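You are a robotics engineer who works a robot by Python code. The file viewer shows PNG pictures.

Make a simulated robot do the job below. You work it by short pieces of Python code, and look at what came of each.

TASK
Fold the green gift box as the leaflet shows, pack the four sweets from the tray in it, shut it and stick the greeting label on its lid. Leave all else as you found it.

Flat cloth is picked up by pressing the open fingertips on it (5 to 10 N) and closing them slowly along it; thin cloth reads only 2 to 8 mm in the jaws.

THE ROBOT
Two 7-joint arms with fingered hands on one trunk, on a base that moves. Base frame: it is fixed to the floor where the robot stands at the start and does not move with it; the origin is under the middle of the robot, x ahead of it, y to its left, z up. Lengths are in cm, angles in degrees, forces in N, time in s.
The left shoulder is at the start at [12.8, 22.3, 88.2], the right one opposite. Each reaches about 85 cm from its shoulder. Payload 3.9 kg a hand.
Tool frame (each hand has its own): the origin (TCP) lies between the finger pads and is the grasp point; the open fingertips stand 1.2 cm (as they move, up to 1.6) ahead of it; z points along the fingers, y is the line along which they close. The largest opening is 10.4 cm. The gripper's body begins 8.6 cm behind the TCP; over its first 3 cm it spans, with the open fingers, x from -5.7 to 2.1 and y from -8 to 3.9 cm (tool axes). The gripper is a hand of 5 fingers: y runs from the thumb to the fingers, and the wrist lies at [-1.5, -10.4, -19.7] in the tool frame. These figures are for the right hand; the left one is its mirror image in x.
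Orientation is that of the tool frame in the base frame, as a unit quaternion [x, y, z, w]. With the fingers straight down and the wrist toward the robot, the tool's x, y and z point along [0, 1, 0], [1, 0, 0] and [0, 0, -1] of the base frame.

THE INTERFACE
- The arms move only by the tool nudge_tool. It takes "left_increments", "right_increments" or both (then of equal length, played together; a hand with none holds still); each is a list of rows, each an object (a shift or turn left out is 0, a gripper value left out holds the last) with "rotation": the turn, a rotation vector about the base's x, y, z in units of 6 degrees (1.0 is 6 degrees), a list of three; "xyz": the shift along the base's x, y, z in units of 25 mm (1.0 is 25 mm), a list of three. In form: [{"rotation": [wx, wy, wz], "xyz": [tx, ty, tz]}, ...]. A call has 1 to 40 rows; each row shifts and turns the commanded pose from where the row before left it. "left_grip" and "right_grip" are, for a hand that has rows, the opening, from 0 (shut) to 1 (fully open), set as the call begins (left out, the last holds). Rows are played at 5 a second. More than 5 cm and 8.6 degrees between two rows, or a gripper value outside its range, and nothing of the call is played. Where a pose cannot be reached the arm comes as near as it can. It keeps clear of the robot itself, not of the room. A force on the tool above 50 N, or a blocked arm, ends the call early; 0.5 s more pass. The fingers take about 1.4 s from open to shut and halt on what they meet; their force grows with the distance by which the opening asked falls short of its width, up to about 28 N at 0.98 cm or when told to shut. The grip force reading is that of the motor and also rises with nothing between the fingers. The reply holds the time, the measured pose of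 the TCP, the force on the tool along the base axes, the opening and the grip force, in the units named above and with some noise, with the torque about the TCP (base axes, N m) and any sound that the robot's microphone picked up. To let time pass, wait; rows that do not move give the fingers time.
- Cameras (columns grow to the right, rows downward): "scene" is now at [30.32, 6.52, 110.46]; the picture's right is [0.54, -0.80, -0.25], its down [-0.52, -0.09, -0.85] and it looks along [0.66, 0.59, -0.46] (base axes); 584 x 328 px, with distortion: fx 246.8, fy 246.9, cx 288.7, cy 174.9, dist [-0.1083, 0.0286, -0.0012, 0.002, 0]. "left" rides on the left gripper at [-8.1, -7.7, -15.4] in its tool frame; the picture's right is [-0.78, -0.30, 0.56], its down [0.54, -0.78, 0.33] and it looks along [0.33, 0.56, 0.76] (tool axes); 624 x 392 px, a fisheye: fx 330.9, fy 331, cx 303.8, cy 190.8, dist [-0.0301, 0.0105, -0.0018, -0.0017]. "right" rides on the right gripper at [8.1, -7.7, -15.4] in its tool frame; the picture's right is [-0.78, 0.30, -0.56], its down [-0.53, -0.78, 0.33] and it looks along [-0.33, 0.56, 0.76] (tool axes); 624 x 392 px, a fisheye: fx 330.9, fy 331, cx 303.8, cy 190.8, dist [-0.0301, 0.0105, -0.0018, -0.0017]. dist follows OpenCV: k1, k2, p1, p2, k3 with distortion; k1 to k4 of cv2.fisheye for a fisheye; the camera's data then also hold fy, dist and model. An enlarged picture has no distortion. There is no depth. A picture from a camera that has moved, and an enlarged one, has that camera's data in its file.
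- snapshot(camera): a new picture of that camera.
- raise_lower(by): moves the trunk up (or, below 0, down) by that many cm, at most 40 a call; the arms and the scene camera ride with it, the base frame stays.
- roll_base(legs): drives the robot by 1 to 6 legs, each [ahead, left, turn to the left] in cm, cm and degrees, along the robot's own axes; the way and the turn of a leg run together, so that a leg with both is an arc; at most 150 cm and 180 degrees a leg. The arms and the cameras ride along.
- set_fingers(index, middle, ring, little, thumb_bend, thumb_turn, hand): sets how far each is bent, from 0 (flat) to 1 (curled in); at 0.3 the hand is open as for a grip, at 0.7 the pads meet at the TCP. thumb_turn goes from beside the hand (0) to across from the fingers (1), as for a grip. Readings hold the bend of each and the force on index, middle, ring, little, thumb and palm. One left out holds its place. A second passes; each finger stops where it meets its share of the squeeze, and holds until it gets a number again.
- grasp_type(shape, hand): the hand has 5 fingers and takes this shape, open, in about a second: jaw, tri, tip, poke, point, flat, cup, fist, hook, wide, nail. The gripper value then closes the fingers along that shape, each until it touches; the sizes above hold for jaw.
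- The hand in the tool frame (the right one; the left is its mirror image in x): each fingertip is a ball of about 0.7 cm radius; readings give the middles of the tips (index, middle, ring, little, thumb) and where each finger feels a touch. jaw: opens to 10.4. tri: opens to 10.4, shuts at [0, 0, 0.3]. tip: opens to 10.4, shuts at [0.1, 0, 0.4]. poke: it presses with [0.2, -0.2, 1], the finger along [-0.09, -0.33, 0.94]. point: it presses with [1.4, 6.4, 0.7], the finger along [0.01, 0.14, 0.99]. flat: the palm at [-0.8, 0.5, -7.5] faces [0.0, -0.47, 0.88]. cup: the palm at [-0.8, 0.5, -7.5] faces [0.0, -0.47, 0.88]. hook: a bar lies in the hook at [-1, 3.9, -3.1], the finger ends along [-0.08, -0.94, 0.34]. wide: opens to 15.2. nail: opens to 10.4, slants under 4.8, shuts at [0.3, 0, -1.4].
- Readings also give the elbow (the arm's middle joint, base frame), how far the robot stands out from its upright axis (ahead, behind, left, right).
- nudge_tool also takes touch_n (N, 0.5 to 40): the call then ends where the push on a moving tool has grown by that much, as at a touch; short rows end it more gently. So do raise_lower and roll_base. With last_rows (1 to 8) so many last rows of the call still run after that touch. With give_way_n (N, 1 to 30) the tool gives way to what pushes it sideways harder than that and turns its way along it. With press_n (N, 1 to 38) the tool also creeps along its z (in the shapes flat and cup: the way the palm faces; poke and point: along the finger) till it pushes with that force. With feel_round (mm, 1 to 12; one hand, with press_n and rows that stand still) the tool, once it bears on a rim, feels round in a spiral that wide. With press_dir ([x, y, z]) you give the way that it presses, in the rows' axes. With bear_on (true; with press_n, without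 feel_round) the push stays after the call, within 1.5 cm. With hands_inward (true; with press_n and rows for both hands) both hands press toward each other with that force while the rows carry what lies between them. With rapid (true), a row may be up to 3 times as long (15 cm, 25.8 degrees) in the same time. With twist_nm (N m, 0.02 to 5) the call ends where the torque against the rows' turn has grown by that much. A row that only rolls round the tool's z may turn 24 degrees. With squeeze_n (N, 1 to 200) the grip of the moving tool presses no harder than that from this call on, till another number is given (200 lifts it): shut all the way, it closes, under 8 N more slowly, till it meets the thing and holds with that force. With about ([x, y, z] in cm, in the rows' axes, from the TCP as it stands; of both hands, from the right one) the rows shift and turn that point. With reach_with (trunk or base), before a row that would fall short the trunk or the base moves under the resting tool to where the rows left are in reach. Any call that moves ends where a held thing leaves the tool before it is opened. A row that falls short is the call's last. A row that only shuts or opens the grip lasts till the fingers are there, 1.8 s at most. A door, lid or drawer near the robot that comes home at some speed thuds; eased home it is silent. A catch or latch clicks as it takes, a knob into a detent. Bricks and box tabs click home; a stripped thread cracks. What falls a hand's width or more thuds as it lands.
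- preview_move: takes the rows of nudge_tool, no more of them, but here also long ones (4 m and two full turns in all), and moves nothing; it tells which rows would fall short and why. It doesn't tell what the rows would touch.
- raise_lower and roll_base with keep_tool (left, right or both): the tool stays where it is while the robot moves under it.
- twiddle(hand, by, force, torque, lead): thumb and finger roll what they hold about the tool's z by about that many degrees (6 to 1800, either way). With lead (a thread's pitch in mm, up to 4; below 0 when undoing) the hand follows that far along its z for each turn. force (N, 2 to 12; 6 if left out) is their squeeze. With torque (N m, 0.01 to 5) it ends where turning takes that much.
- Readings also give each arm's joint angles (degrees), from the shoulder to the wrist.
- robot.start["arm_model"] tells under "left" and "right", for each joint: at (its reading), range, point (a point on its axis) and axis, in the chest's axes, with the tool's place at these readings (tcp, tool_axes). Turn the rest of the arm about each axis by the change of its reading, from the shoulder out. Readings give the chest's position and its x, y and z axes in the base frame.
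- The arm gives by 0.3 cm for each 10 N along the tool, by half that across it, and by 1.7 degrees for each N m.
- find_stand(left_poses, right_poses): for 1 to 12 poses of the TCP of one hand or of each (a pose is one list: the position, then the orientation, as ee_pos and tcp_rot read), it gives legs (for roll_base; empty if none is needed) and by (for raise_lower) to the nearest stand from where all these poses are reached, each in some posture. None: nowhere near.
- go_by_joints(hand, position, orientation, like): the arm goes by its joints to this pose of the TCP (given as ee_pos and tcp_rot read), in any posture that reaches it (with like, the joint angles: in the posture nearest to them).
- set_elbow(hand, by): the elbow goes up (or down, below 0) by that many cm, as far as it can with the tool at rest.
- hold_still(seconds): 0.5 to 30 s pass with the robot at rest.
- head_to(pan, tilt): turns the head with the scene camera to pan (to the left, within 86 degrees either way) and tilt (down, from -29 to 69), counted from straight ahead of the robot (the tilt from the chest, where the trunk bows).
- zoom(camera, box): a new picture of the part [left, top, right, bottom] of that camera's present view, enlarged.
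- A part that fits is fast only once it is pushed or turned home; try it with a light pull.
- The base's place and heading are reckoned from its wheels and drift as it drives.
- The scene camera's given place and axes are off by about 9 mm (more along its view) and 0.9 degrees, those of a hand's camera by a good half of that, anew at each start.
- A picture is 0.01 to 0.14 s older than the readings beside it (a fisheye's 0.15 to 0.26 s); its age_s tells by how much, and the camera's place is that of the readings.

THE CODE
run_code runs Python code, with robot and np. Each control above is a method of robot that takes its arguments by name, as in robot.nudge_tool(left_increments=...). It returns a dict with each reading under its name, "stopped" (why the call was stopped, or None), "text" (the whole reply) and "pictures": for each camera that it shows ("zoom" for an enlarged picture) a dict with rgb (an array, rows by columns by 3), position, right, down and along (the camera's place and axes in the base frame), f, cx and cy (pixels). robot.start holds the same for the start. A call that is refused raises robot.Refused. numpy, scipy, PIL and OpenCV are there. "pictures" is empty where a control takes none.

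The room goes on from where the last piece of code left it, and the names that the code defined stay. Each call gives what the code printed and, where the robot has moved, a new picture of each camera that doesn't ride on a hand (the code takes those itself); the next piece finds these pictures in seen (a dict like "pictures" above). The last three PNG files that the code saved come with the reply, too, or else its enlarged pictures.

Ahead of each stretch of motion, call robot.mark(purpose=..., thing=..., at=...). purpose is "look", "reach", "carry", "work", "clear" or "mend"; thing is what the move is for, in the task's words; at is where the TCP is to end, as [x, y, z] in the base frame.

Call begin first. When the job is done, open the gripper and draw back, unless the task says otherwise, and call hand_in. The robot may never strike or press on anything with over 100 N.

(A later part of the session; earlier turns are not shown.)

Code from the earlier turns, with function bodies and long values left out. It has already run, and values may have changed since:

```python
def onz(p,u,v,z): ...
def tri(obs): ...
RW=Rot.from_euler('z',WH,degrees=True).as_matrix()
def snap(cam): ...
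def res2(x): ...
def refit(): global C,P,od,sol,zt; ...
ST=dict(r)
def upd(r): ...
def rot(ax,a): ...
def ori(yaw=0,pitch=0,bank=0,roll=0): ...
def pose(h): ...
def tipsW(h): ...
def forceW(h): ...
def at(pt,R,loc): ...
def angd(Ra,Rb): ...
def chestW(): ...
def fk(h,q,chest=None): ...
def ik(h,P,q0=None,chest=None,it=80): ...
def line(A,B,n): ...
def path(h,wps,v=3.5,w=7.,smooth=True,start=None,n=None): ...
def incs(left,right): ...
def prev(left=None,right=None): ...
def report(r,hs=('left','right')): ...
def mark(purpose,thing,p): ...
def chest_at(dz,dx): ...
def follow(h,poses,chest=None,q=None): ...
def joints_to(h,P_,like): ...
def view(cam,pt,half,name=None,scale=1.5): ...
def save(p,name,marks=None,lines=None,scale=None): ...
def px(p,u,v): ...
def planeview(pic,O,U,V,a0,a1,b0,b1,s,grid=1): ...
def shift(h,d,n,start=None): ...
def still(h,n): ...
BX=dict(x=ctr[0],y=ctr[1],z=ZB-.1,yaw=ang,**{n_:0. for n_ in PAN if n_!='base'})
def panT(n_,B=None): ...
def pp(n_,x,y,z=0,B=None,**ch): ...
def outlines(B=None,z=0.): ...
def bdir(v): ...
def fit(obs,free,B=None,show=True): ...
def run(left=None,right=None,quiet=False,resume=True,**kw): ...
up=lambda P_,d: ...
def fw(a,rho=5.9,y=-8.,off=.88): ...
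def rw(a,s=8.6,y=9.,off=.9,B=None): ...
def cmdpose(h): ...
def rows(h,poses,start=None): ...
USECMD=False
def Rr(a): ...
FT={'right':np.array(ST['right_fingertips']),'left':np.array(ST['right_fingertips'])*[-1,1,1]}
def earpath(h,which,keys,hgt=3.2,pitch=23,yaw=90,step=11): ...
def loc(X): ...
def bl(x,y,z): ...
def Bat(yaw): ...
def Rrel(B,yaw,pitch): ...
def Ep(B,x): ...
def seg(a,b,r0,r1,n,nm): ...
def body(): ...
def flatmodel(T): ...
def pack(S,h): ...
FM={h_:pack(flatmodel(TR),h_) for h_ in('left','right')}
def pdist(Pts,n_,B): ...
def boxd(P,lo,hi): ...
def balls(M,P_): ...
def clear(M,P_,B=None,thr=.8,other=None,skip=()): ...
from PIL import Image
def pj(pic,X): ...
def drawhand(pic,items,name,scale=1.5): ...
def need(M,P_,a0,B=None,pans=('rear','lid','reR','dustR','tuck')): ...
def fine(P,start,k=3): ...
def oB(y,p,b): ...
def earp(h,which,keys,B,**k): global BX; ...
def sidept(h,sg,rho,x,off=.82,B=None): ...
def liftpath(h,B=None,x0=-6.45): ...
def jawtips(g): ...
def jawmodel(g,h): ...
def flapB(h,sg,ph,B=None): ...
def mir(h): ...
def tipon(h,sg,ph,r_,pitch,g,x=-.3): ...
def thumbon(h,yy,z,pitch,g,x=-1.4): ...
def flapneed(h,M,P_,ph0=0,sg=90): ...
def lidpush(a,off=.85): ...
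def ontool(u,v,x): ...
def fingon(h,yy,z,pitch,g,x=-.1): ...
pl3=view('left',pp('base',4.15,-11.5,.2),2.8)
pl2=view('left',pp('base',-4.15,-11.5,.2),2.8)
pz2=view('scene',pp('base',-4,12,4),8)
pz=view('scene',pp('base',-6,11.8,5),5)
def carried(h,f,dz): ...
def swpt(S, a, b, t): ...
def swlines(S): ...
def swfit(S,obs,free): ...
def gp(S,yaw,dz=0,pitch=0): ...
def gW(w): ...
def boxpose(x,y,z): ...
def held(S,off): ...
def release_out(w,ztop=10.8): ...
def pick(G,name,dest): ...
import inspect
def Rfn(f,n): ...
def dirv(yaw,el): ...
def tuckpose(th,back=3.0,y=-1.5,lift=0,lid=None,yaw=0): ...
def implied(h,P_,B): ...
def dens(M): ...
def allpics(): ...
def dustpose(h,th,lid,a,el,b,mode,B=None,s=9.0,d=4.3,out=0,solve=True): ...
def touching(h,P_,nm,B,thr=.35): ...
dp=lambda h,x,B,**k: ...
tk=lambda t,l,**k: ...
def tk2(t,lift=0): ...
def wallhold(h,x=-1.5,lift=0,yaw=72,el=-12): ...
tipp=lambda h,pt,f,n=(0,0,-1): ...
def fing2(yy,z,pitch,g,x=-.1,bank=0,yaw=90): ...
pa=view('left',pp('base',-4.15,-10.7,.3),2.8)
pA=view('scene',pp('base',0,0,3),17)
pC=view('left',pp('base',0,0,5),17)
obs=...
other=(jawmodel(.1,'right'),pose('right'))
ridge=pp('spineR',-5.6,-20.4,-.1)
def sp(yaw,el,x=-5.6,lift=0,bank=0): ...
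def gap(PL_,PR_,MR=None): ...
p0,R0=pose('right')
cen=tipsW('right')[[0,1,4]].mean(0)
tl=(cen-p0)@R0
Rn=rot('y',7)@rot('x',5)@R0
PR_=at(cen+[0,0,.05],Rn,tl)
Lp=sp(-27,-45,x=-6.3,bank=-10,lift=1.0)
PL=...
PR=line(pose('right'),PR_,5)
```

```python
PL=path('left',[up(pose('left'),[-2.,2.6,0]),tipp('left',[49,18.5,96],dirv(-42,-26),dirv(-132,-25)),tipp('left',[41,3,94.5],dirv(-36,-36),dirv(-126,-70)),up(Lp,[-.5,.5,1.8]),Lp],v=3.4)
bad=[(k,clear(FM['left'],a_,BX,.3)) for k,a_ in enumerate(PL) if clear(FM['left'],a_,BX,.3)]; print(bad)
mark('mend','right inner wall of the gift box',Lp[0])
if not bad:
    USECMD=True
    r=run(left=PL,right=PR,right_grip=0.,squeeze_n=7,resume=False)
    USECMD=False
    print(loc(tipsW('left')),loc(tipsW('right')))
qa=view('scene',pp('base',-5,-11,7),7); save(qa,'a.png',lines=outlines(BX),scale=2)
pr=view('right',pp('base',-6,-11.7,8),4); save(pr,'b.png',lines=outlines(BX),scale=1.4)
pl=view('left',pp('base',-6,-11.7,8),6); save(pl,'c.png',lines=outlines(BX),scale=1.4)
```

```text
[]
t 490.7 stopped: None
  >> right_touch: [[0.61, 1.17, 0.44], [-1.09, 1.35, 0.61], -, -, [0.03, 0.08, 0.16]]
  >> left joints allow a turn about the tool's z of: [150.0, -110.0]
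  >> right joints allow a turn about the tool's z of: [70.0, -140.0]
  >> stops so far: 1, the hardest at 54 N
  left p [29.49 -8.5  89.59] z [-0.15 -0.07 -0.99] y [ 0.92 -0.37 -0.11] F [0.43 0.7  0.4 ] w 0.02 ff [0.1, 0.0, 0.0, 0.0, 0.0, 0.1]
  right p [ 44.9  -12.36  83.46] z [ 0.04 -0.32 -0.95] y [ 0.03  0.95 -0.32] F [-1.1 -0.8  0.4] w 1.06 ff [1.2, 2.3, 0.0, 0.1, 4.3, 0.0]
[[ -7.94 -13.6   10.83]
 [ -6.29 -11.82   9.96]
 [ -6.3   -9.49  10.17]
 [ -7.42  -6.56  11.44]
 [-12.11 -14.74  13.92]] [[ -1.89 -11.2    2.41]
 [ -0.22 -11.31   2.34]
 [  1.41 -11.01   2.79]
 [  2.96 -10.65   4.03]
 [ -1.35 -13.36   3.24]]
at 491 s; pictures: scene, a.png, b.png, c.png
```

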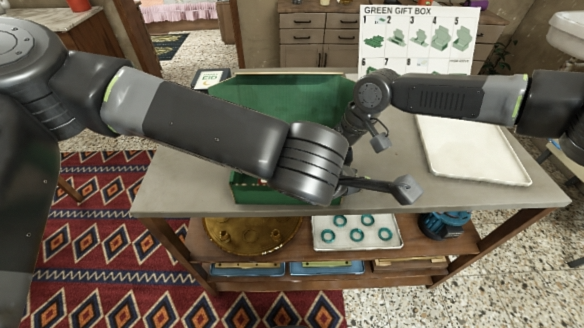

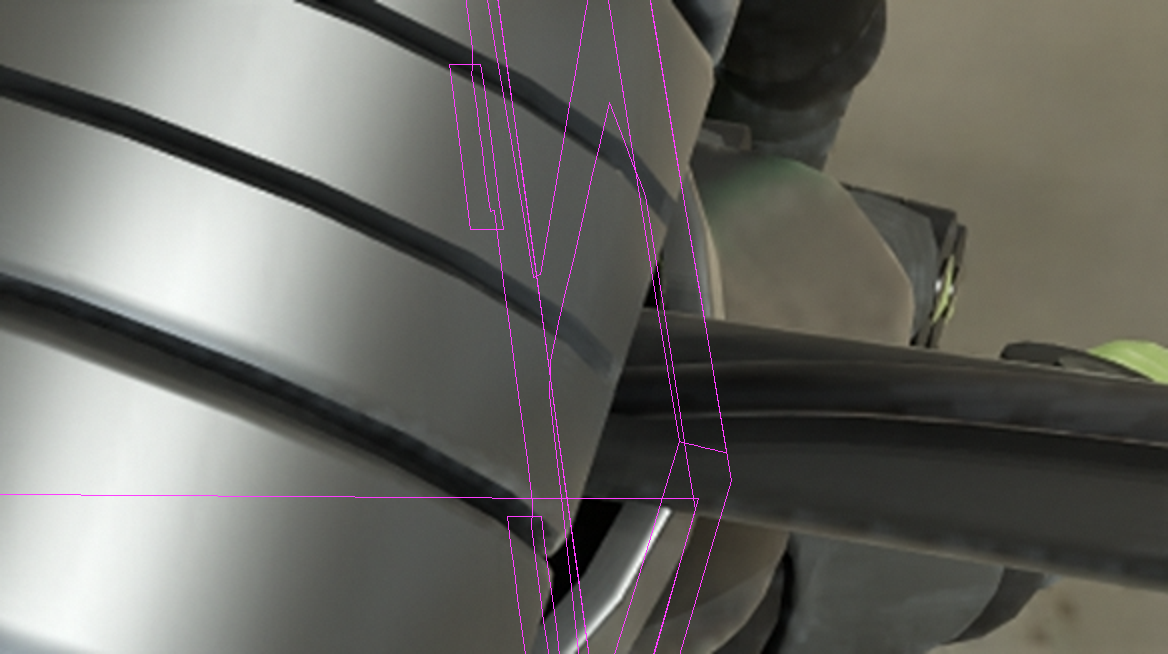

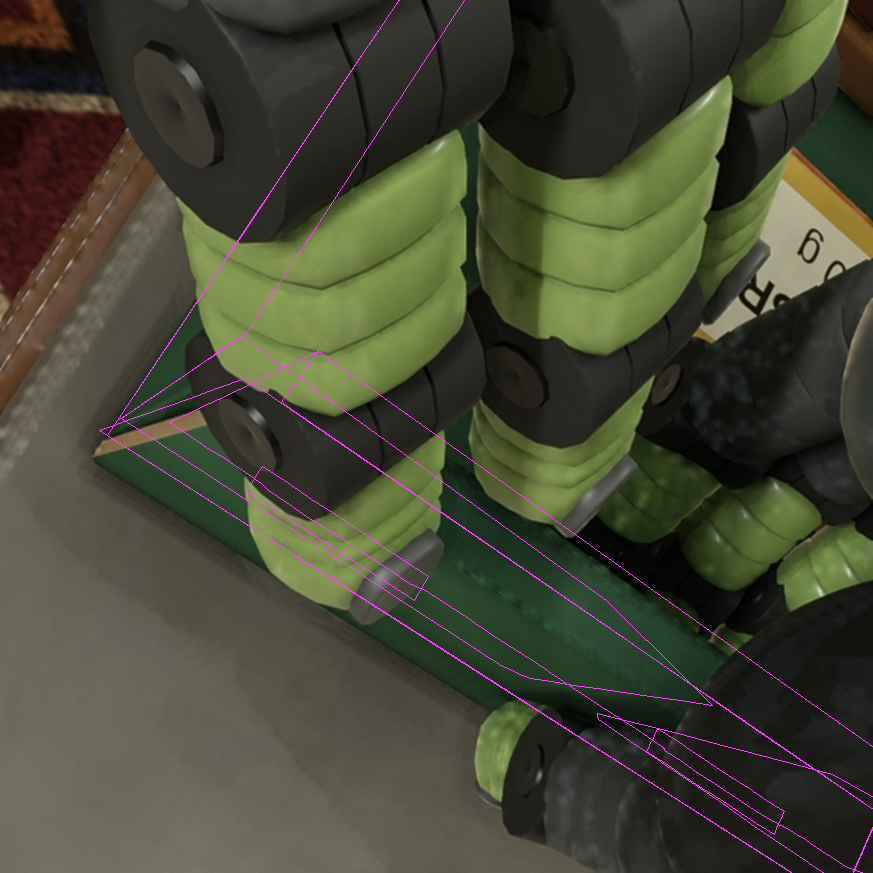

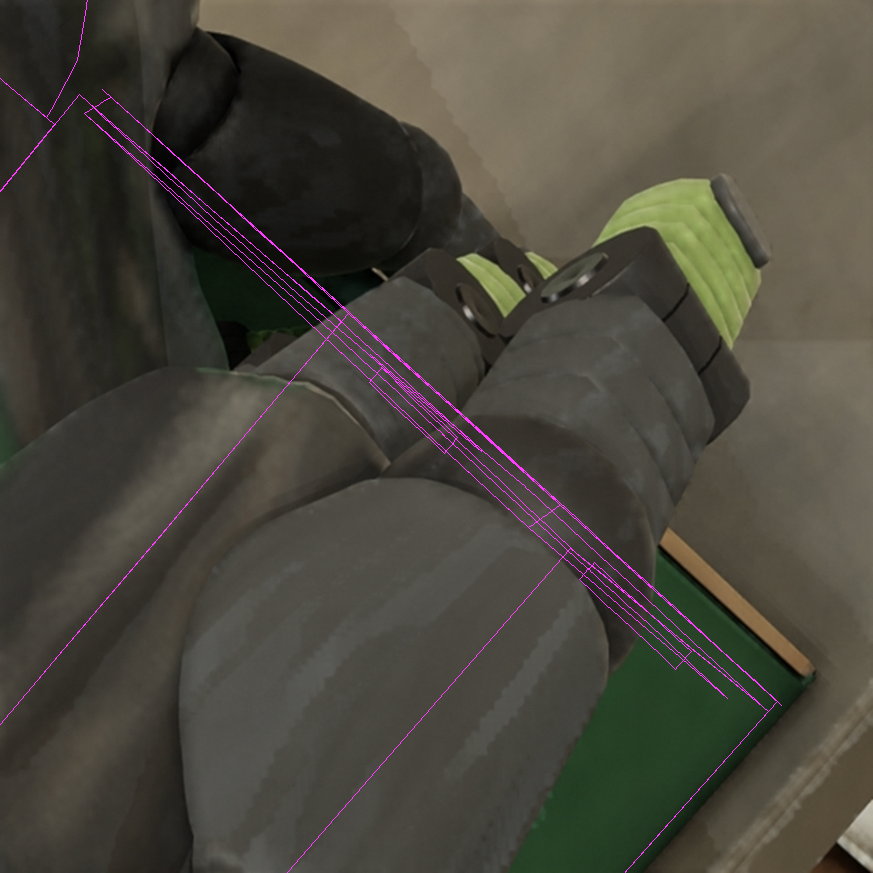

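```python
c1=tri([px(pr,97,455),px(pl,812,675)]) if False else None
try:
    c1=tri(px(pr,97,455),px(pl,812,675)); print(loc([c1[0] if isinstance(c1,tuple) else c1]))
except Exception as e: print(e, loc([onz(*px(pr,97,455),80.15),onz(*px(pl,812,675),80.15)]))
BX['y']-=.45
tip=tipsW('left')[1]; goal=pp('base',-6.2,-11.72,8.08+.72+.15); d=goal-tip; print(d)
c=pose('left'); t=up(c,d); mark('mend','right inner wall of the gift box',t[0])
r=run(left=[up(c,[d[0],d[1],d[2]*.4]),t],quiet=True)
r=run(left=still('left',9),press_n=14,press_dir=[0,0,-1],bear_on=True); print(loc(tipsW('left')),loc(tipsW('right')),ST['left_bend'])
pr=view('right',pp('base',-5,-11.7,6),6); save(pr,'b.png',scale=1.4)
```

```text
tri() takes 1 positional argument but 2 were given [[ -7.88 -12.53  -0.05]
 [ -8.07 -13.01  -0.05]]
[ 0.05 -0.41 -1.01]
t 493.9 stopped: None
  >> left_mean force: [0.42, -2.1, 7.47]
  >> left_still pressing with: 14
  >> left_touch: [-, [1.2, 10.77, -1.93], -, -, -]
  >> right_mean force: [0.68, 1.03, 0.1]
  >> right_touch: [[0.62, 1.22, 0.51], [-1.03, 1.22, 0.47], -, -, [0.0, 0.08, 0.15]]
  >> left joints allow a turn about the tool's z of: [150.0, -100.0]
  >> stops so far: 1, the hardest at 54 N
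  left p [29.74 -9.03 87.16] z [-0.11 -0.08 -0.99] y [ 0.92 -0.38 -0.07] F [-1.95 -0.53 11.6 ] w 0.02 ff [0.1, 11.1, 0.0, 0.1, 0.0, 0.1]
[[ -7.78 -13.7    8.82]
 [ -5.76 -12.2    8.36]
 [ -6.09  -9.61   8.17]
 [ -7.25  -6.66   9.35]
 [-12.08 -14.78  11.75]] [[ -1.92 -10.69   2.41]
 [ -0.33 -10.75   2.43]
 [  1.39 -10.51   2.79]
 [  2.94 -10.14   4.03]
 [ -1.31 -12.91   3.14]] [0.0, 0.0, 0.0, 0.0, 0.7, 0.0]
at 494 s; pictures: scene, b.png
```

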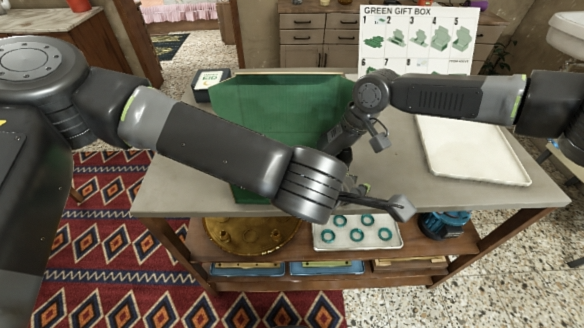

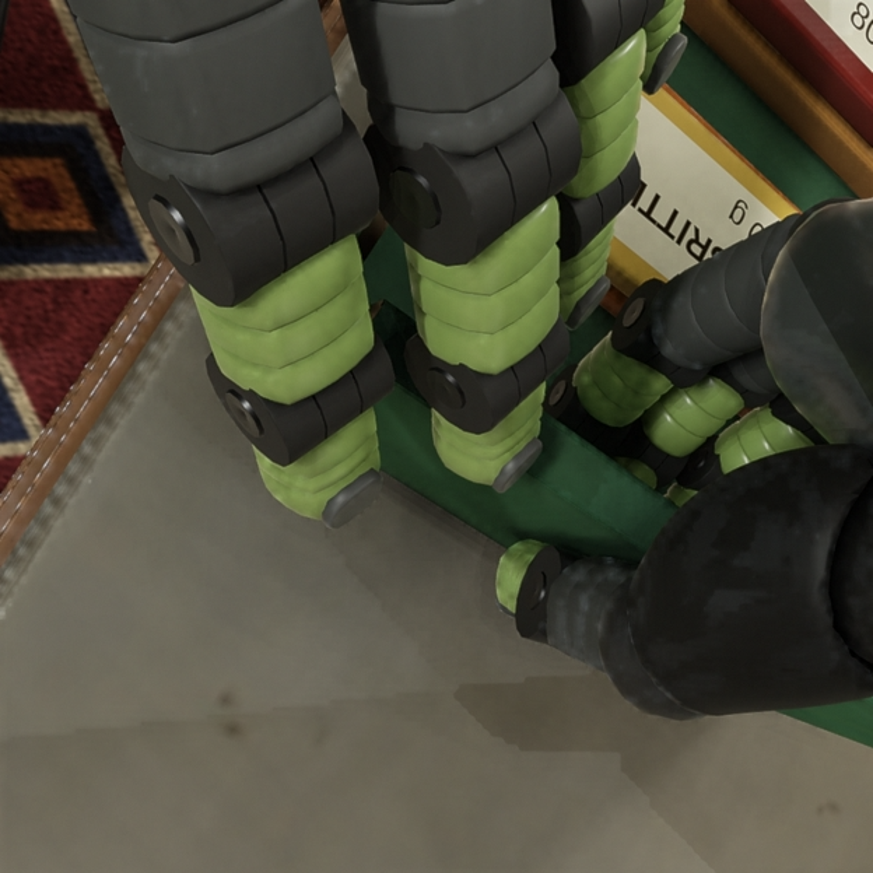

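```python
def tile(pics,name,H=620):
    ims=[np.array(Image.fromarray(p_['rgb']).resize((int(p_['rgb'].shape[1]*H/p_['rgb'].shape[0]),H),Image.BICUBIC)) for p_ in pics]; Image.fromarray(np.hstack(ims)).save(name)
gm=lambda p_: dict(p_,rgb=(255*(p_['rgb']/255.)**.6).astype(np.uint8))
tile([gm(pl2),gm(pl3)],'a.png'); tile([gm(pa)],'b.png'); tile([pz,pz2],'c.png',H=420)
```

```text
at 494 s; pictures: a.png, b.png, c.png
```

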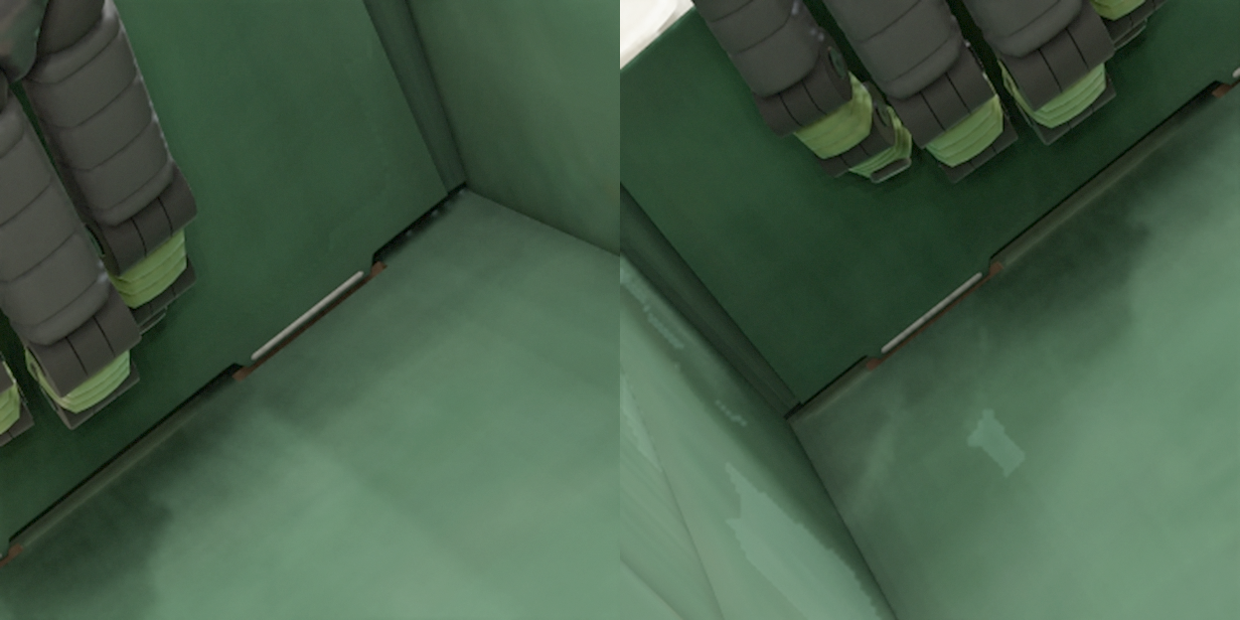

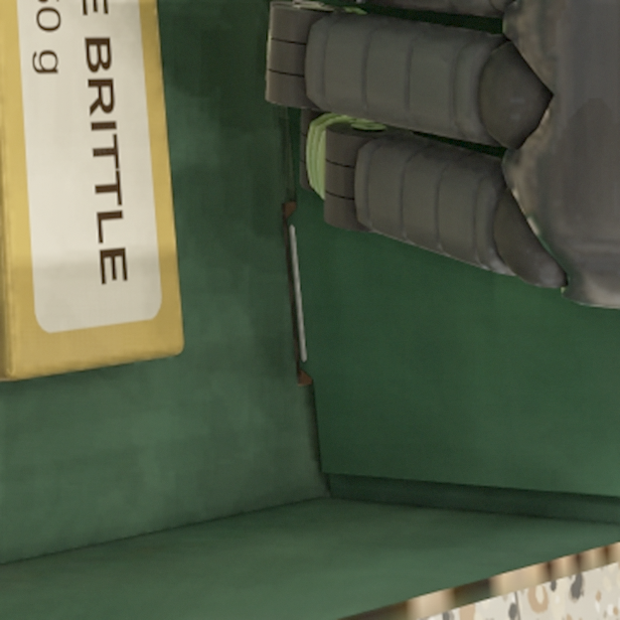

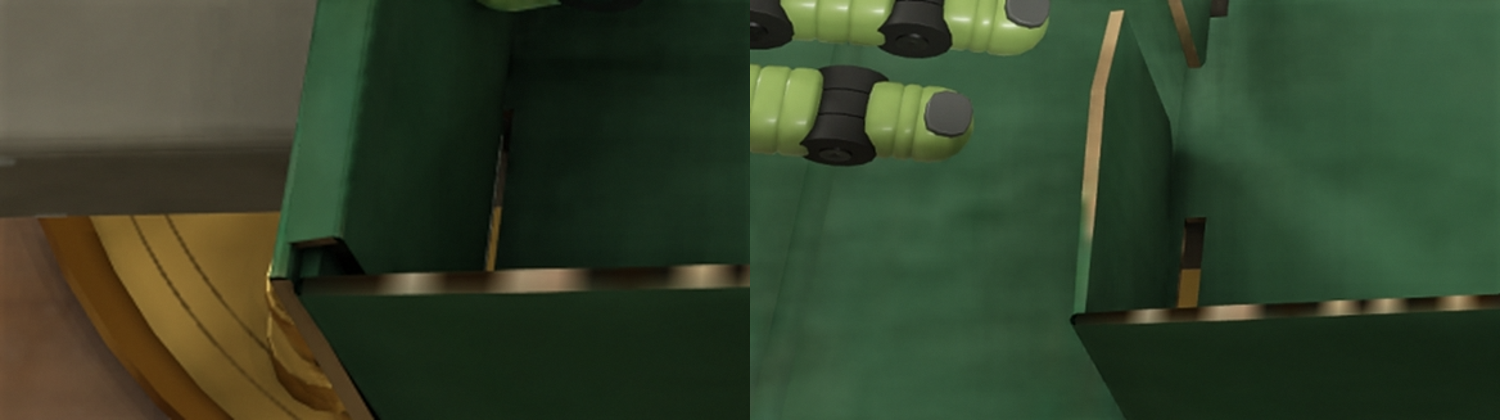

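```python
r=run(right=still('right',4),right_grip=.27); print(loc(tipsW('right')))
pr=view('right',pp('base',-3,-11,5),7); save(pr,'b.png',lines=outlines(BX),scale=1.4)
q=snap('scene')
```

```text
t 495.6 stopped: None
  >> left_mean force: [1.72, -0.95, 13.33]
  >> left_still pressing with: 14
  >> left_touch: [-, [1.24, 10.7, -1.69], -, -, -]
  >> right_mean force: [0.11, 0.6, -0.26]
  >> right joints allow a turn about the tool's z of: [90.0, -140.0]
  >> stops so far: 1, the hardest at 54 N
  right p [ 44.98 -12.3   83.55] z [ 0.04 -0.32 -0.95] y [ 0.03  0.95 -0.32] F [-0.13  0.57 -0.3 ] w 2.78 ff [0.0, 0.1, 0.1, 0.0, 0.1, 0.1]
[[ -1.79 -10.39   2.31]
 [ -0.05 -10.45   2.37]
 [  1.59 -10.3    2.78]
 [  2.9   -9.53   3.9 ]
 [ -1.22 -14.46   3.78]]
at 496 s; pictures: scene, b.png
```

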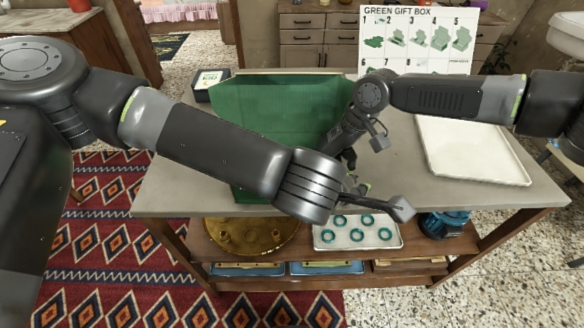

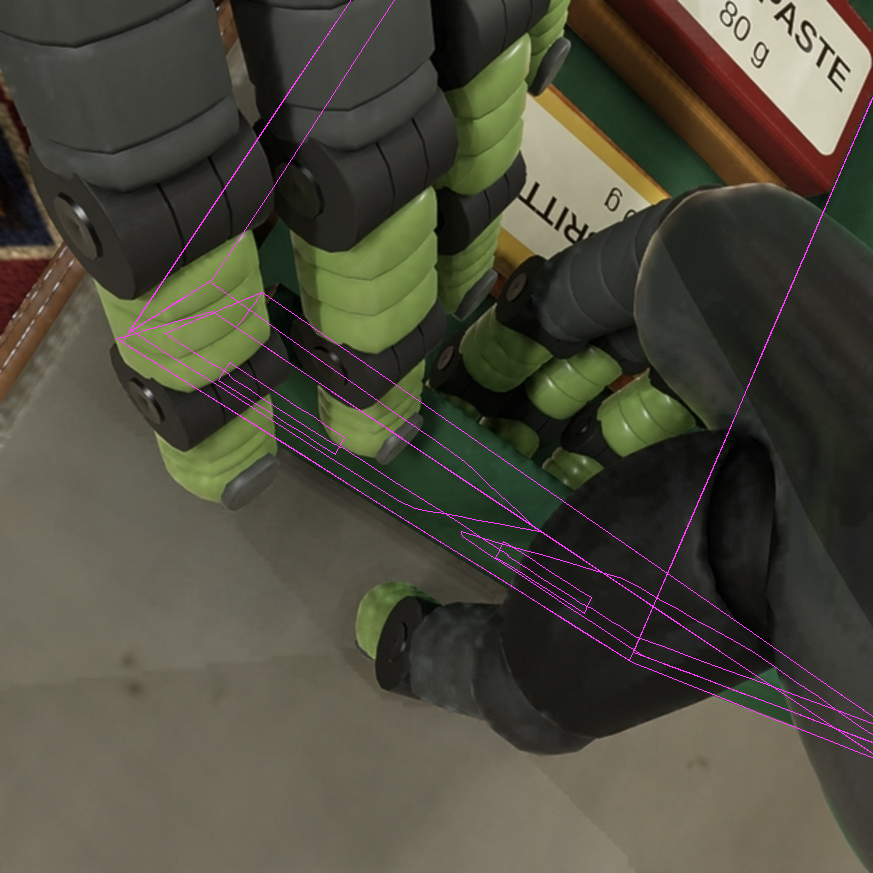

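```python
USECMD=True
c=pose('left'); r=run(left=line(c,up(c,[-.3,.25,1.3]),3)+[up(c,[-.3,.25,1.3])]*2,resume=False)
USECMD=False
print(loc(tipsW('left'))[1],ST['right_finger forces'],loc(tipsW('right'))[:2])
pr=view('right',pp('base',-3,-11,5),7); save(pr,'b.png',lines=outlines(BX),scale=1.4)
```

```text
t 497.1 stopped: None
  >> left_mean force: [1.16, 0.91, 3.93]
  >> left_touch: [-, [1.36, 9.85, -0.81], -, -, -]
  >> right_mean force: [-0.98, -0.57, 0.09]
  >> right_touch: [[0.61, 1.67, 0.6], -, -, -, -]
  >> left joints allow a turn about the tool's z of: [150.0, -100.0]
  >> stops so far: 1, the hardest at 54 N
  left p [29.36 -8.74 88.62] z [-0.14 -0.08 -0.99] y [ 0.92 -0.38 -0.1 ] F [-0.07 -2.5   3.9 ] w 0.02 ff [0.0, 3.3, 0.1, 0.0, 0.0, 0.1]
[ -7.23 -11.49   8.43] [0.6, 0.2, 0.0, 0.0, 0.0, 0.0] [[ -1.75 -10.37   2.34]
 [  0.08 -10.44   2.39]]
at 497 s; pictures: scene, b.png
```

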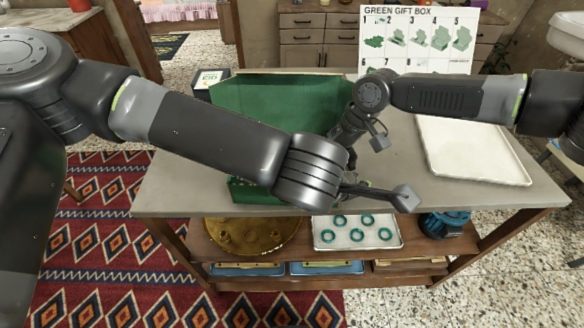

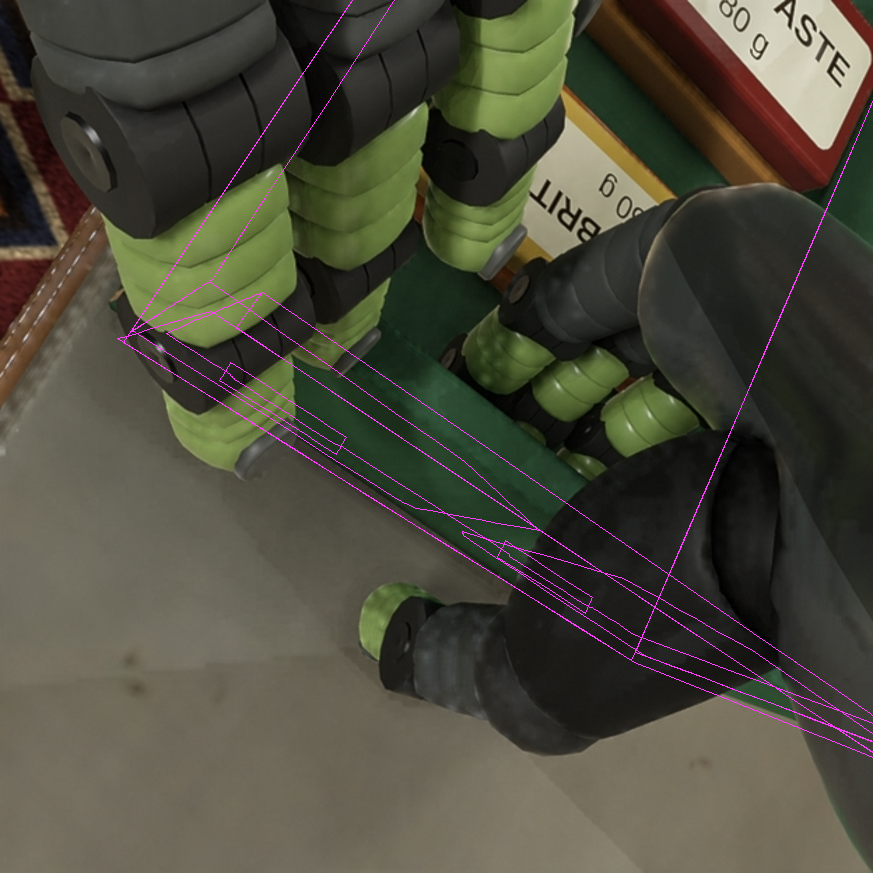

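```python
c=pose('right'); t=up(c,[0,.45,.3])
r=run(right=line(c,t,2)+[t]*2,right_grip=.42); print(loc(tipsW('right')),ST['left_bend'])
pr=view('right',pp('base',-3,-11,5),7); save(pr,'b.png',lines=outlines(BX),scale=1.4)
```

```text
t 498.2 stopped: None
  >> left_mean force: [0.11, -0.12, 0.05]
  >> right_mean force: [-0.15, -0.08, 0.33]
  >> right joints allow a turn about the tool's z of: [80.0, -140.0]
  >> stops so far: 1, the hardest at 54 N
  right p [ 44.93 -11.78  83.86] z [ 0.04 -0.32 -0.95] y [ 0.03  0.95 -0.32] F [ 0.29 -0.09  1.1 ] w 4.38 ff [0.1, 0.0, 0.1, 0.0, 0.0, 0.1]
[[ -1.88  -9.12   2.35]
 [ -0.15  -9.17   2.37]
 [  1.46  -8.88   2.83]
 [  2.85  -8.26   3.85]
 [ -1.22 -14.7    4.36]] [0.0, 0.0, 0.0, 0.0, 0.7, 0.0]
at 498 s; pictures: scene, b.png
```

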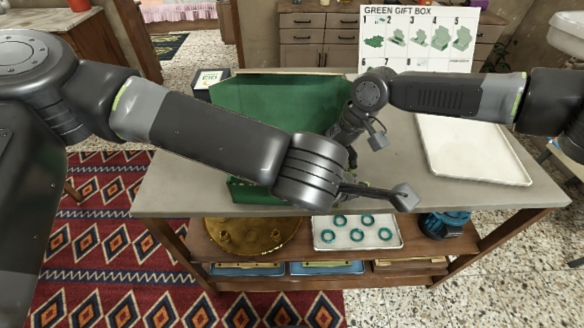

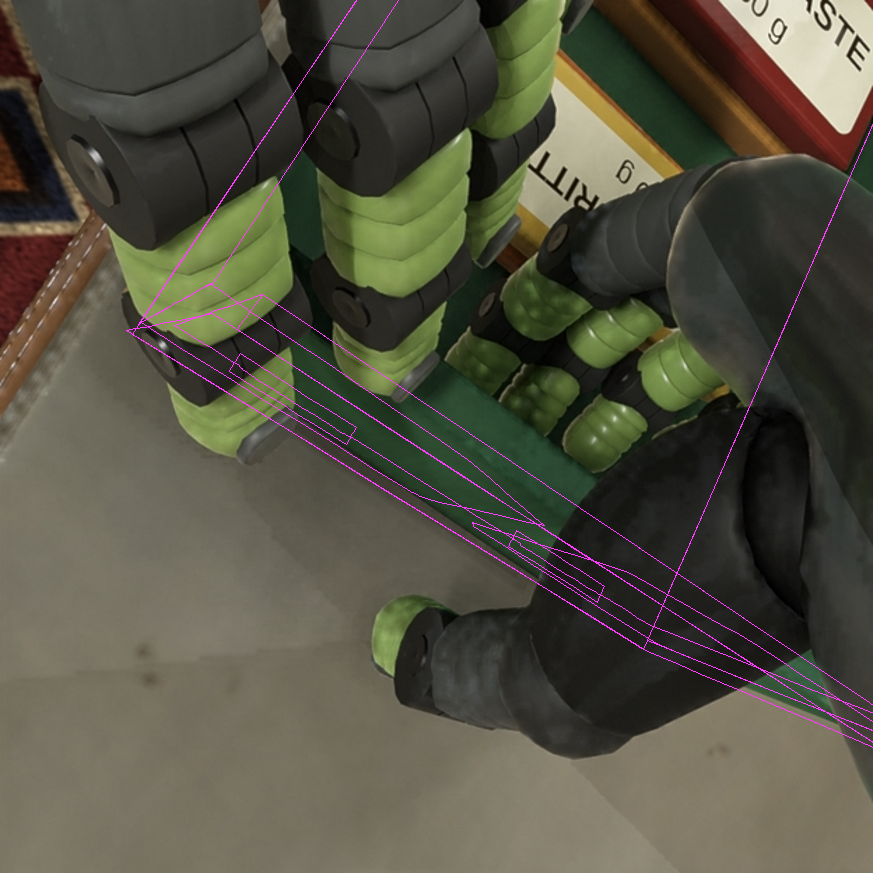

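```python
c=pose('right'); Sx=(c[0]+[.6,-1.6,7.2],rot('x',12)@c[1])
P=path('right',[up(c,[.1,-.2,3.5]),Sx],v=2.4)
Bq=dict(BX,y=BX['y']+.4)
for k,b_ in enumerate(P): print(k,clear(jawmodel(.42,'right'),b_,Bq,.8),gap(pose('left'),b_,jawmodel(.42,'right')))
print(clear(FM['right'],Sx,Bq,1.5),gap(pose('left'),Sx,FM['right']))
mark('clear','right inner wall of the gift box',Sx[0]); r=run(right=P)
pr=snap('right'); save(pr,'a.png',lines=outlines(Bq),scale=2)
pA=view('scene',pp('base',0,0,10),24); save(pA,'b.png',lines=outlines(Bq),scale=2)
```

```text
0 [] (np.float64(3.1), 'ringf', 'palm')
1 [] (np.float64(3.4), 'ringf', 'index')
2 [] (np.float64(3.3), 'ringf', 'index')
3 ['spineR/indextip 0.5+', 'inR/indextip 0.5-'] (np.float64(3.5), 'ringf', 'index')
4 [] (np.float64(3.9), 'ringf', 'indextip')
[] (np.float64(3.3), 'ringf', 'thumbtip')
t 499.6 stopped: None
  >> right joints allow a turn about the tool's z of: [210.0, -130.0]
  >> stops so far: 1, the hardest at 54 N
  right p [ 45.69 -13.43  90.96] z [ 0.05 -0.12 -0.99] y [ 0.03  0.99 -0.12] F [-0.54  0.59  0.3 ] w 4.38 ff [0.0, 0.0, 0.0, 0.1, 0.0, 0.1]
at 500 s; pictures: scene, a.png, b.png
```

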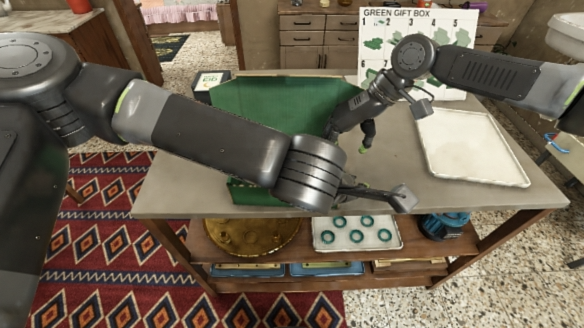

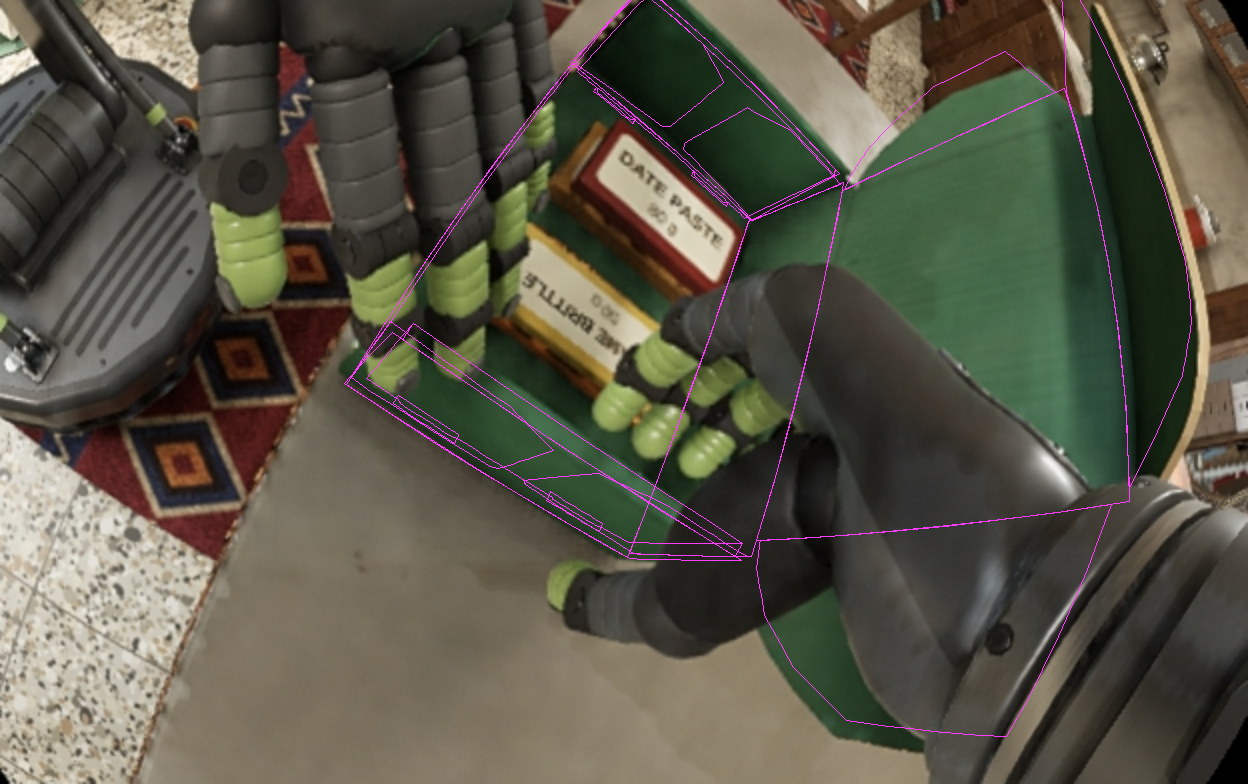

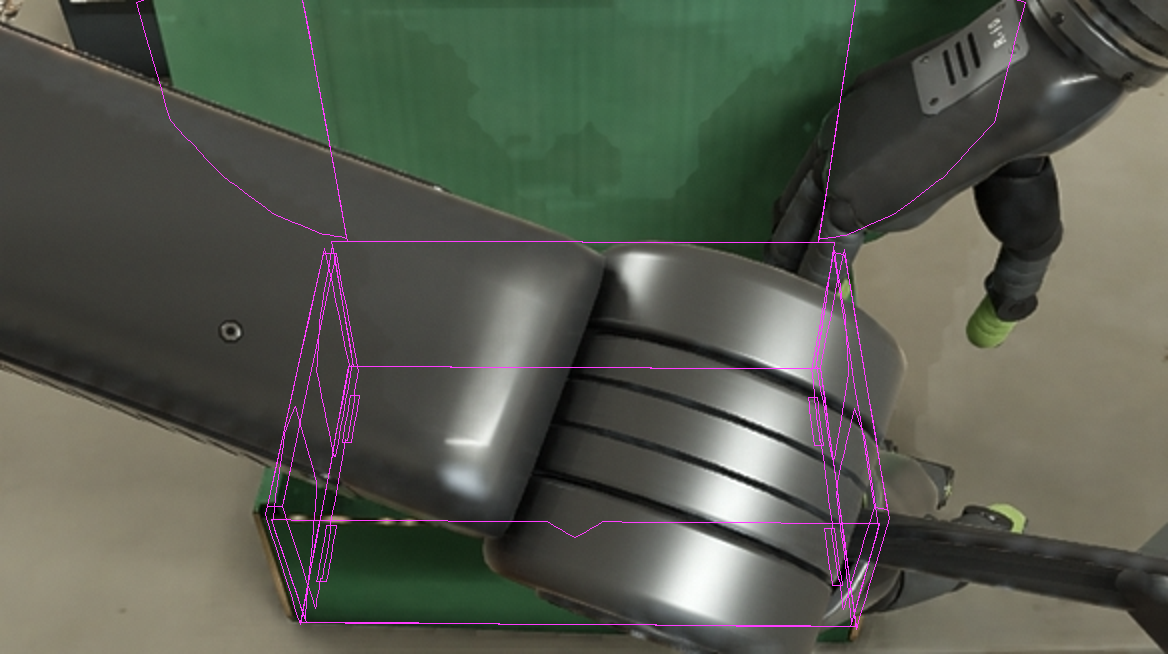

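```python
pB=view('scene',pp('lid',29,0,0),22); save(pB,'a.png',lines=outlines(Bq),scale=2)
pl=snap('left'); save(pl,'b.png',lines=outlines(Bq),scale=2)
```

```text
at 500 s; pictures: a.png, b.png
```

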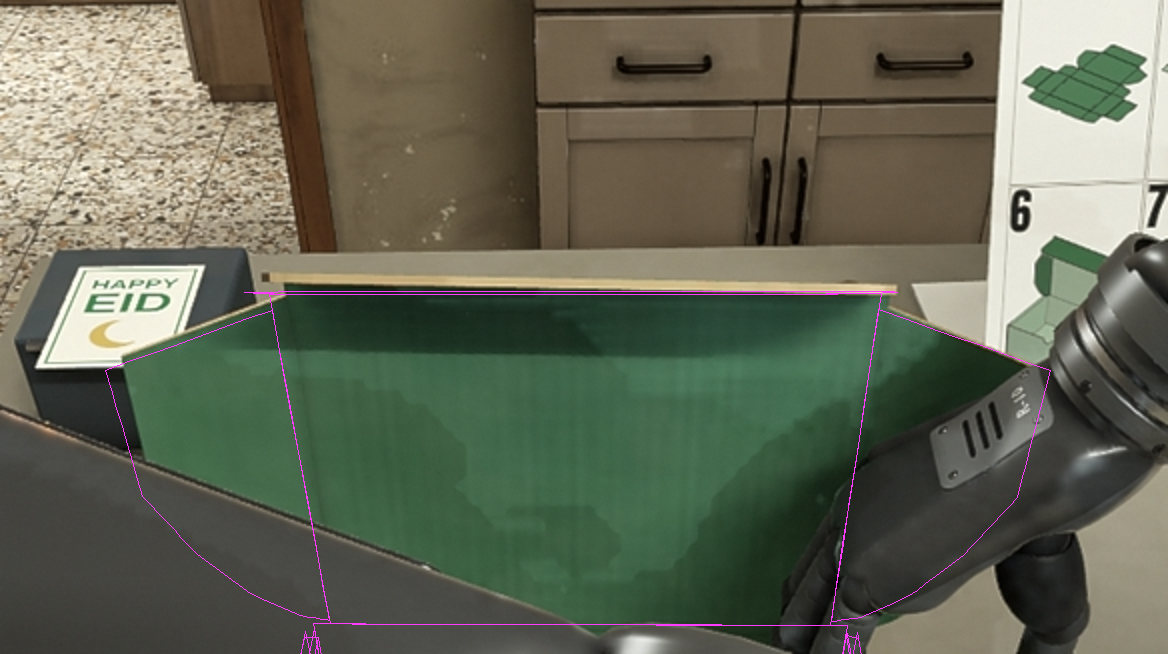

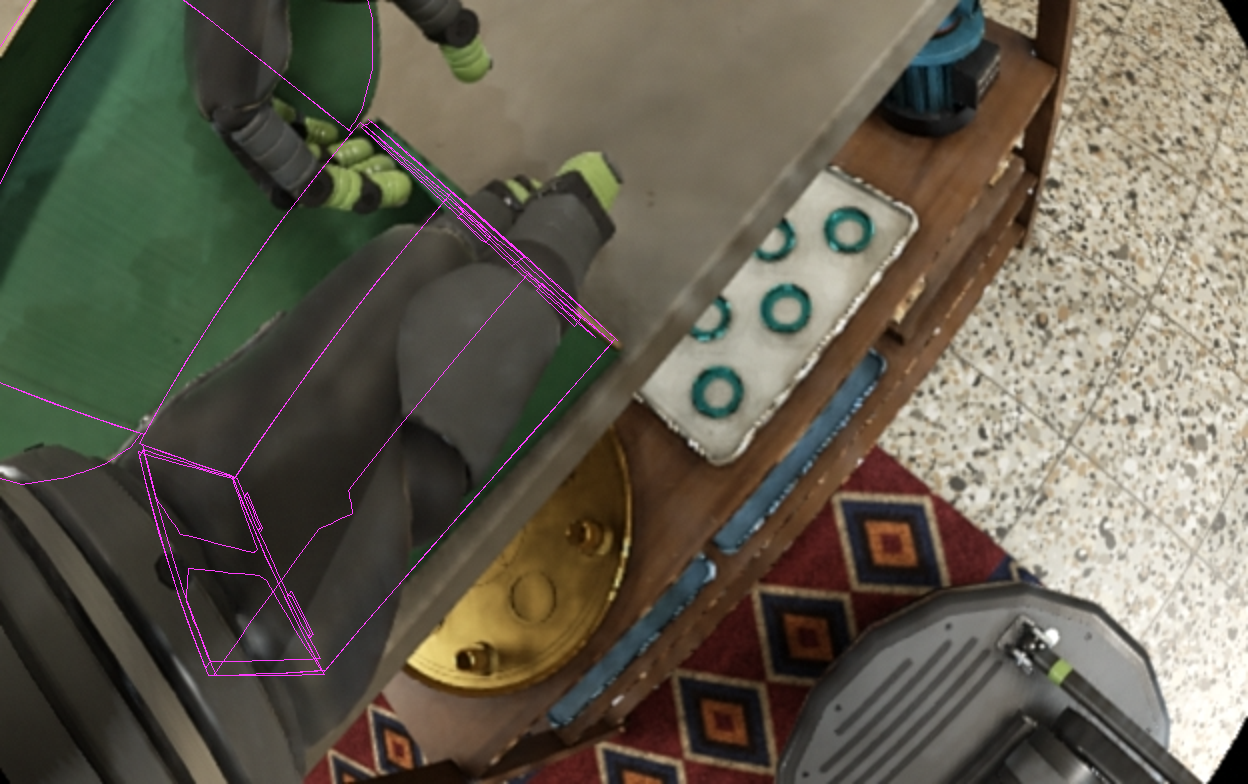

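```python
BX['y']+=.4
obs=[(px(pr,341,375),'sideR',-8,-12.15),(px(pr,1030,68),'dustL',27.9,17.95),(px(pr,833,737),'dustR',22.3,-17.95),(px(pr,855,180),'rear',15.65,11.9),
(px(pA,257,510),'sideL',-8,19.95),(px(pA,296,620),'sideL',-8,12.15),(px(pA,853,640),'sideR',-8,-12.15),
(px(pB,123,358),'dustL',27.9,17.95),(px(pB,284,296),'dustL',30.3,11.15),(px(pB,889,306),'dustR',30.3,-11.15),(px(pB,264,277),'tuck',36.4,10.7),(px(pB,895,290),'tuck',36.4,-10.7),(px(pl,619,344),'sideR',-8,-12.15),(px(pl,380,120),'sideR',8,-19.95)]
fit(obs,['x','y','yaw','rear','lid','tuck'])
print(loc(tipsW('left')).round(1))
l0=BX['lid']
sR=[(-6,l0,40,20,4,'edge',9.0),(15,l0-1,38,20,4,'edge',9.0),(32,l0-2,33,20,4,'edge',9.1),(50,l0+1,23,20,4,'edge',9.2),(72,l0+3,14,20,4,'edge',9.2),(88,l0+4,16,22,7,'face',9.4)]
R0_=dp('right',sR[0],BX,out=.3)
tp=lambda h,P_: P_[0]+P_[1]@FT[h][1]
print(tp('right',pose('right')),tp('right',R0_))
PR=path('right',[tipp('right',[49,-16,95],dirv(72,-32),dirv(135,-50)),up(R0_,[-2.2,-3.2,.3]),R0_],v=3.2)
for k,b_ in enumerate(PR):
    c=clear(FM['right'],b_,BX,1.2); g_=gap(pose('left'),b_,FM['right'])
    if c or g_[0]<4: print(k,c,g_)
PF=path('right',[dp('right',x,BX) for x in sR[1:]],start=R0_,v=1.3,w=4)
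print([gap(pose('left'),b_,FM['right'])[0] for b_ in PF])
r=prev(right=PR+PF); print(len(PR),len(PF))
```

```text
{'x': 46.48, 'y': 0.33, 'yaw': -3.3, 'rear': 86.15, 'lid': -1.73, 'tuck': 68.9} res [0.14 0.95 0.34 0.8  0.19 0.08 0.1  0.19 0.15 0.14 0.21 0.17 0.27 0.3 ]
[[ -7.5 -14.    9.7]
 [ -5.9 -12.2   8.9]
 [ -6.   -9.8   9. ]
 [ -7.2  -6.9  10.3]
 [-11.6 -15.2  12.8]]
[46.98 -2.71 91.68] [ 57.88 -18.05  96.05]
0 [] (np.float64(3.5), 'ringf', 'thumbtip')
1 [] (np.float64(3.9), 'ringf', 'thumbtip')
23 ['dustR/index 0.7-'] (np.float64(14.4), 'index', 'palm')
[np.float64(13.7), np.float64(12.9), np.float64(12.1), np.float64(11.0), np.float64(9.6), np.float64(8.2), np.float64(6.8), np.float64(4.6), np.float64(2.3), np.float64(0.9), np.float64(0.5), np.float64(0.4)]
PREVIEW every row is in reach
right fingertips at the last pose, as now bent (base frame): [[97.4, 9.0, 101.6], [97.5, 8.4, 100.0], [98.0, 7.7, 98.5], [99.4, 7.2, 97.2], [96.5, 3.4, 103.1]]
24 12
at 500 s; pictures: scene
```

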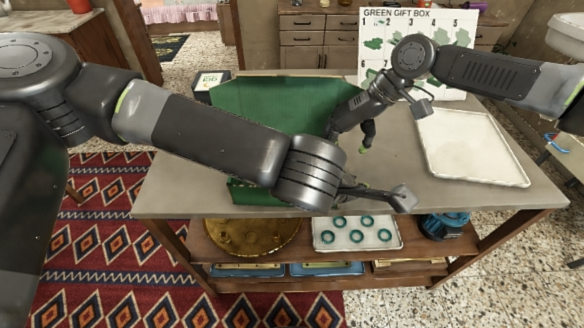

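```python
sR=[(-6,l0,42,20,4,'edge',9.0),(15,l0-1,40,20,4,'edge',9.0),(32,l0-2,37,20,4,'edge',9.1),(48,l0+1,35,20,5,'edge',9.1),(64,l0+3,36,20,7,'face',9.0),(78,l0+4,38,20,8,'face',9.0),(90,l0+4,40,20,9,'face',9.0)]
def dp(h,x,B,**k): return dustpose(h,*x[:6],B=B,s=x[6],d=(x[7] if len(x)>7 else 4.7),**k)
R0_=dp('right',sR[0],BX,out=.3)
for x in sR:
    P_=dp('right',x,BX); Bn=dict(BX,lid=x[1],dustR=x[0]); print(x[:2],tp('right',P_).round(1),touching('right',P_,'dustR',Bn),clear(FM['right'],P_,Bn,1.5,skip=('dustR',)),gap(pose('left'),P_,FM['right']))
PR=path('right',[tipp('right',[49,-16,95],dirv(72,-32),dirv(135,-50)),up(R0_,[-2.2,-3.2,.3]),R0_],v=3.4,w=7.5)
c=pose('left'); d=pp('base',-5.7,-11.6,8.08+.72)-tipsW('left')[1]; print(d)
mark('reach','right dust flap of the lid',R0_[0])
upd(robot.grasp_type(shape='flat',hand='right'))
PL=[up(c,[d[0]*.5,d[1]*.5,.35]),up(c,[d[0],d[1],.3]),up(c,d)]
r=run(left=[c]*(len(PR)-3)+PL,right=PR)
pd=RW@np.array([-.24,.14,-.96]); pd/=np.linalg.norm(pd)
r=run(left=still('left',7),press_n=12,press_dir=[float(x) for x in pd],bear_on=True); print(loc(tipsW('left'))[1],ST['left_bend'])
pr=snap('right'); save(pr,'a.png',lines=outlines(BX),scale=2)
pB=view('scene',pp('lid',25,-8,0),20); save(pB,'b.png',lines=outlines(BX),scale=2)
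```

```text
(-6, -1.7342781491051806) [ 57.9 -17.7  96.1] ind(0.0, 11.5, 7.7) rin(0.0, 6.8, 7.6) mid(0.2, 9.1, 7.7) [] (np.float64(14.5), 'index', 'palm')
(15, -2.7342781491051804) [ 55.6 -17.4  96.3] ind(0.0, 11.4, 7.3) rin(0.1, 6.8, 7.4) mid(0.2, 9.1, 7.4) [] (np.float64(12.8), 'index', 'palm')
(32, -3.7342781491051804) [ 54.  -16.7  96.7] ind(0.0, 11.6, 7.1) rin(0.1, 6.9, 7.1) mid(0.2, 9.2, 7.2) [] (np.float64(11.1), 'index', 'little')
(48, -0.7342781491051806) [ 52.2 -15.5  96.6] rin(0.0, 6.9, 7.0) ind(0.1, 11.6, 7.2) mid(0.3, 9.2, 7.0) [] (np.float64(8.9), 'index', 'little')
(64, 1.2657218508948194) [ 50.7 -14.1  97.2] rin(0.0, 7.3, 6.5) mid(0.2, 9.1, 4.8) ind(0.2, 11.7, 5.1) [] (np.float64(7.6), 'index', 'little')
(78, 2.2657218508948196) [ 50.  -12.9  97.2] mid(0.0, 9.1, 4.8) ind(0.2, 11.7, 5.0) rin(0.3, 7.4, 6.5) [] (np.float64(6.7), 'index', 'little')
(90, 2.2657218508948196) [ 49.7 -11.9  97.2] mid(0.0, 9.1, 4.8) ind(0.3, 11.7, 5.0) [] (np.float64(6.4), 'index', 'little')
[ 0.23  0.5  -0.12]
t 506.2 stopped: None
  >> left_touch: [-, [1.02, 10.74, -1.39], -, -, -]
  >> left joints allow a turn about the tool's z of: [240.0, -100.0]
  >> right joints allow a turn about the tool's z of: [150.0, -160.0]
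  >> stops so far: 1, the hardest at 54 N
  left p [29.57 -8.11 88.31] z [-0.15 -0.07 -0.99] y [ 0.92 -0.37 -0.11] F [-0.07  0.44  1.8 ] w 0.02 ff [0.0, 1.2, 0.0, 0.1, 0.1, 0.0]
  right p [ 48.   -15.49  99.84] z [-0.01  0.99 -0.16] y [ 0.95 -0.04 -0.31] F [-0.16  0.47  0.2 ] w 0.0 ff [0.0, 0.1, 0.0, 0.0, 0.0, 0.1]
t 508.2 stopped: None
  >> left_mean force: [-1.12, -1.18, 5.18]
  >> left_still pressing with: 12
  >> left_touch: [[-0.93, 9.6, -2.04], [0.69, 11.36, -2.01], -, -, -]
  >> right_mean force: [-0.05, -0.12, -0.07]
  >> left joints allow a turn about the tool's z of: [240.0, -110.0]
  >> stops so far: 1, the hardest at 54 N
  left p [29.26 -7.96 87.03] z [-0.14 -0.08 -0.99] y [ 0.93 -0.36 -0.1 ] F [0.22 2.66 2.1 ] w 0.02 ff [1.5, 2.5, 0.0, 0.1, 0.0, 0.0]
[ -5.98 -11.32   7.74] [0.0, 0.0, 0.0, 0.0, 0.7, 0.0]
at 508 s; pictures: scene, a.png, b.png
```

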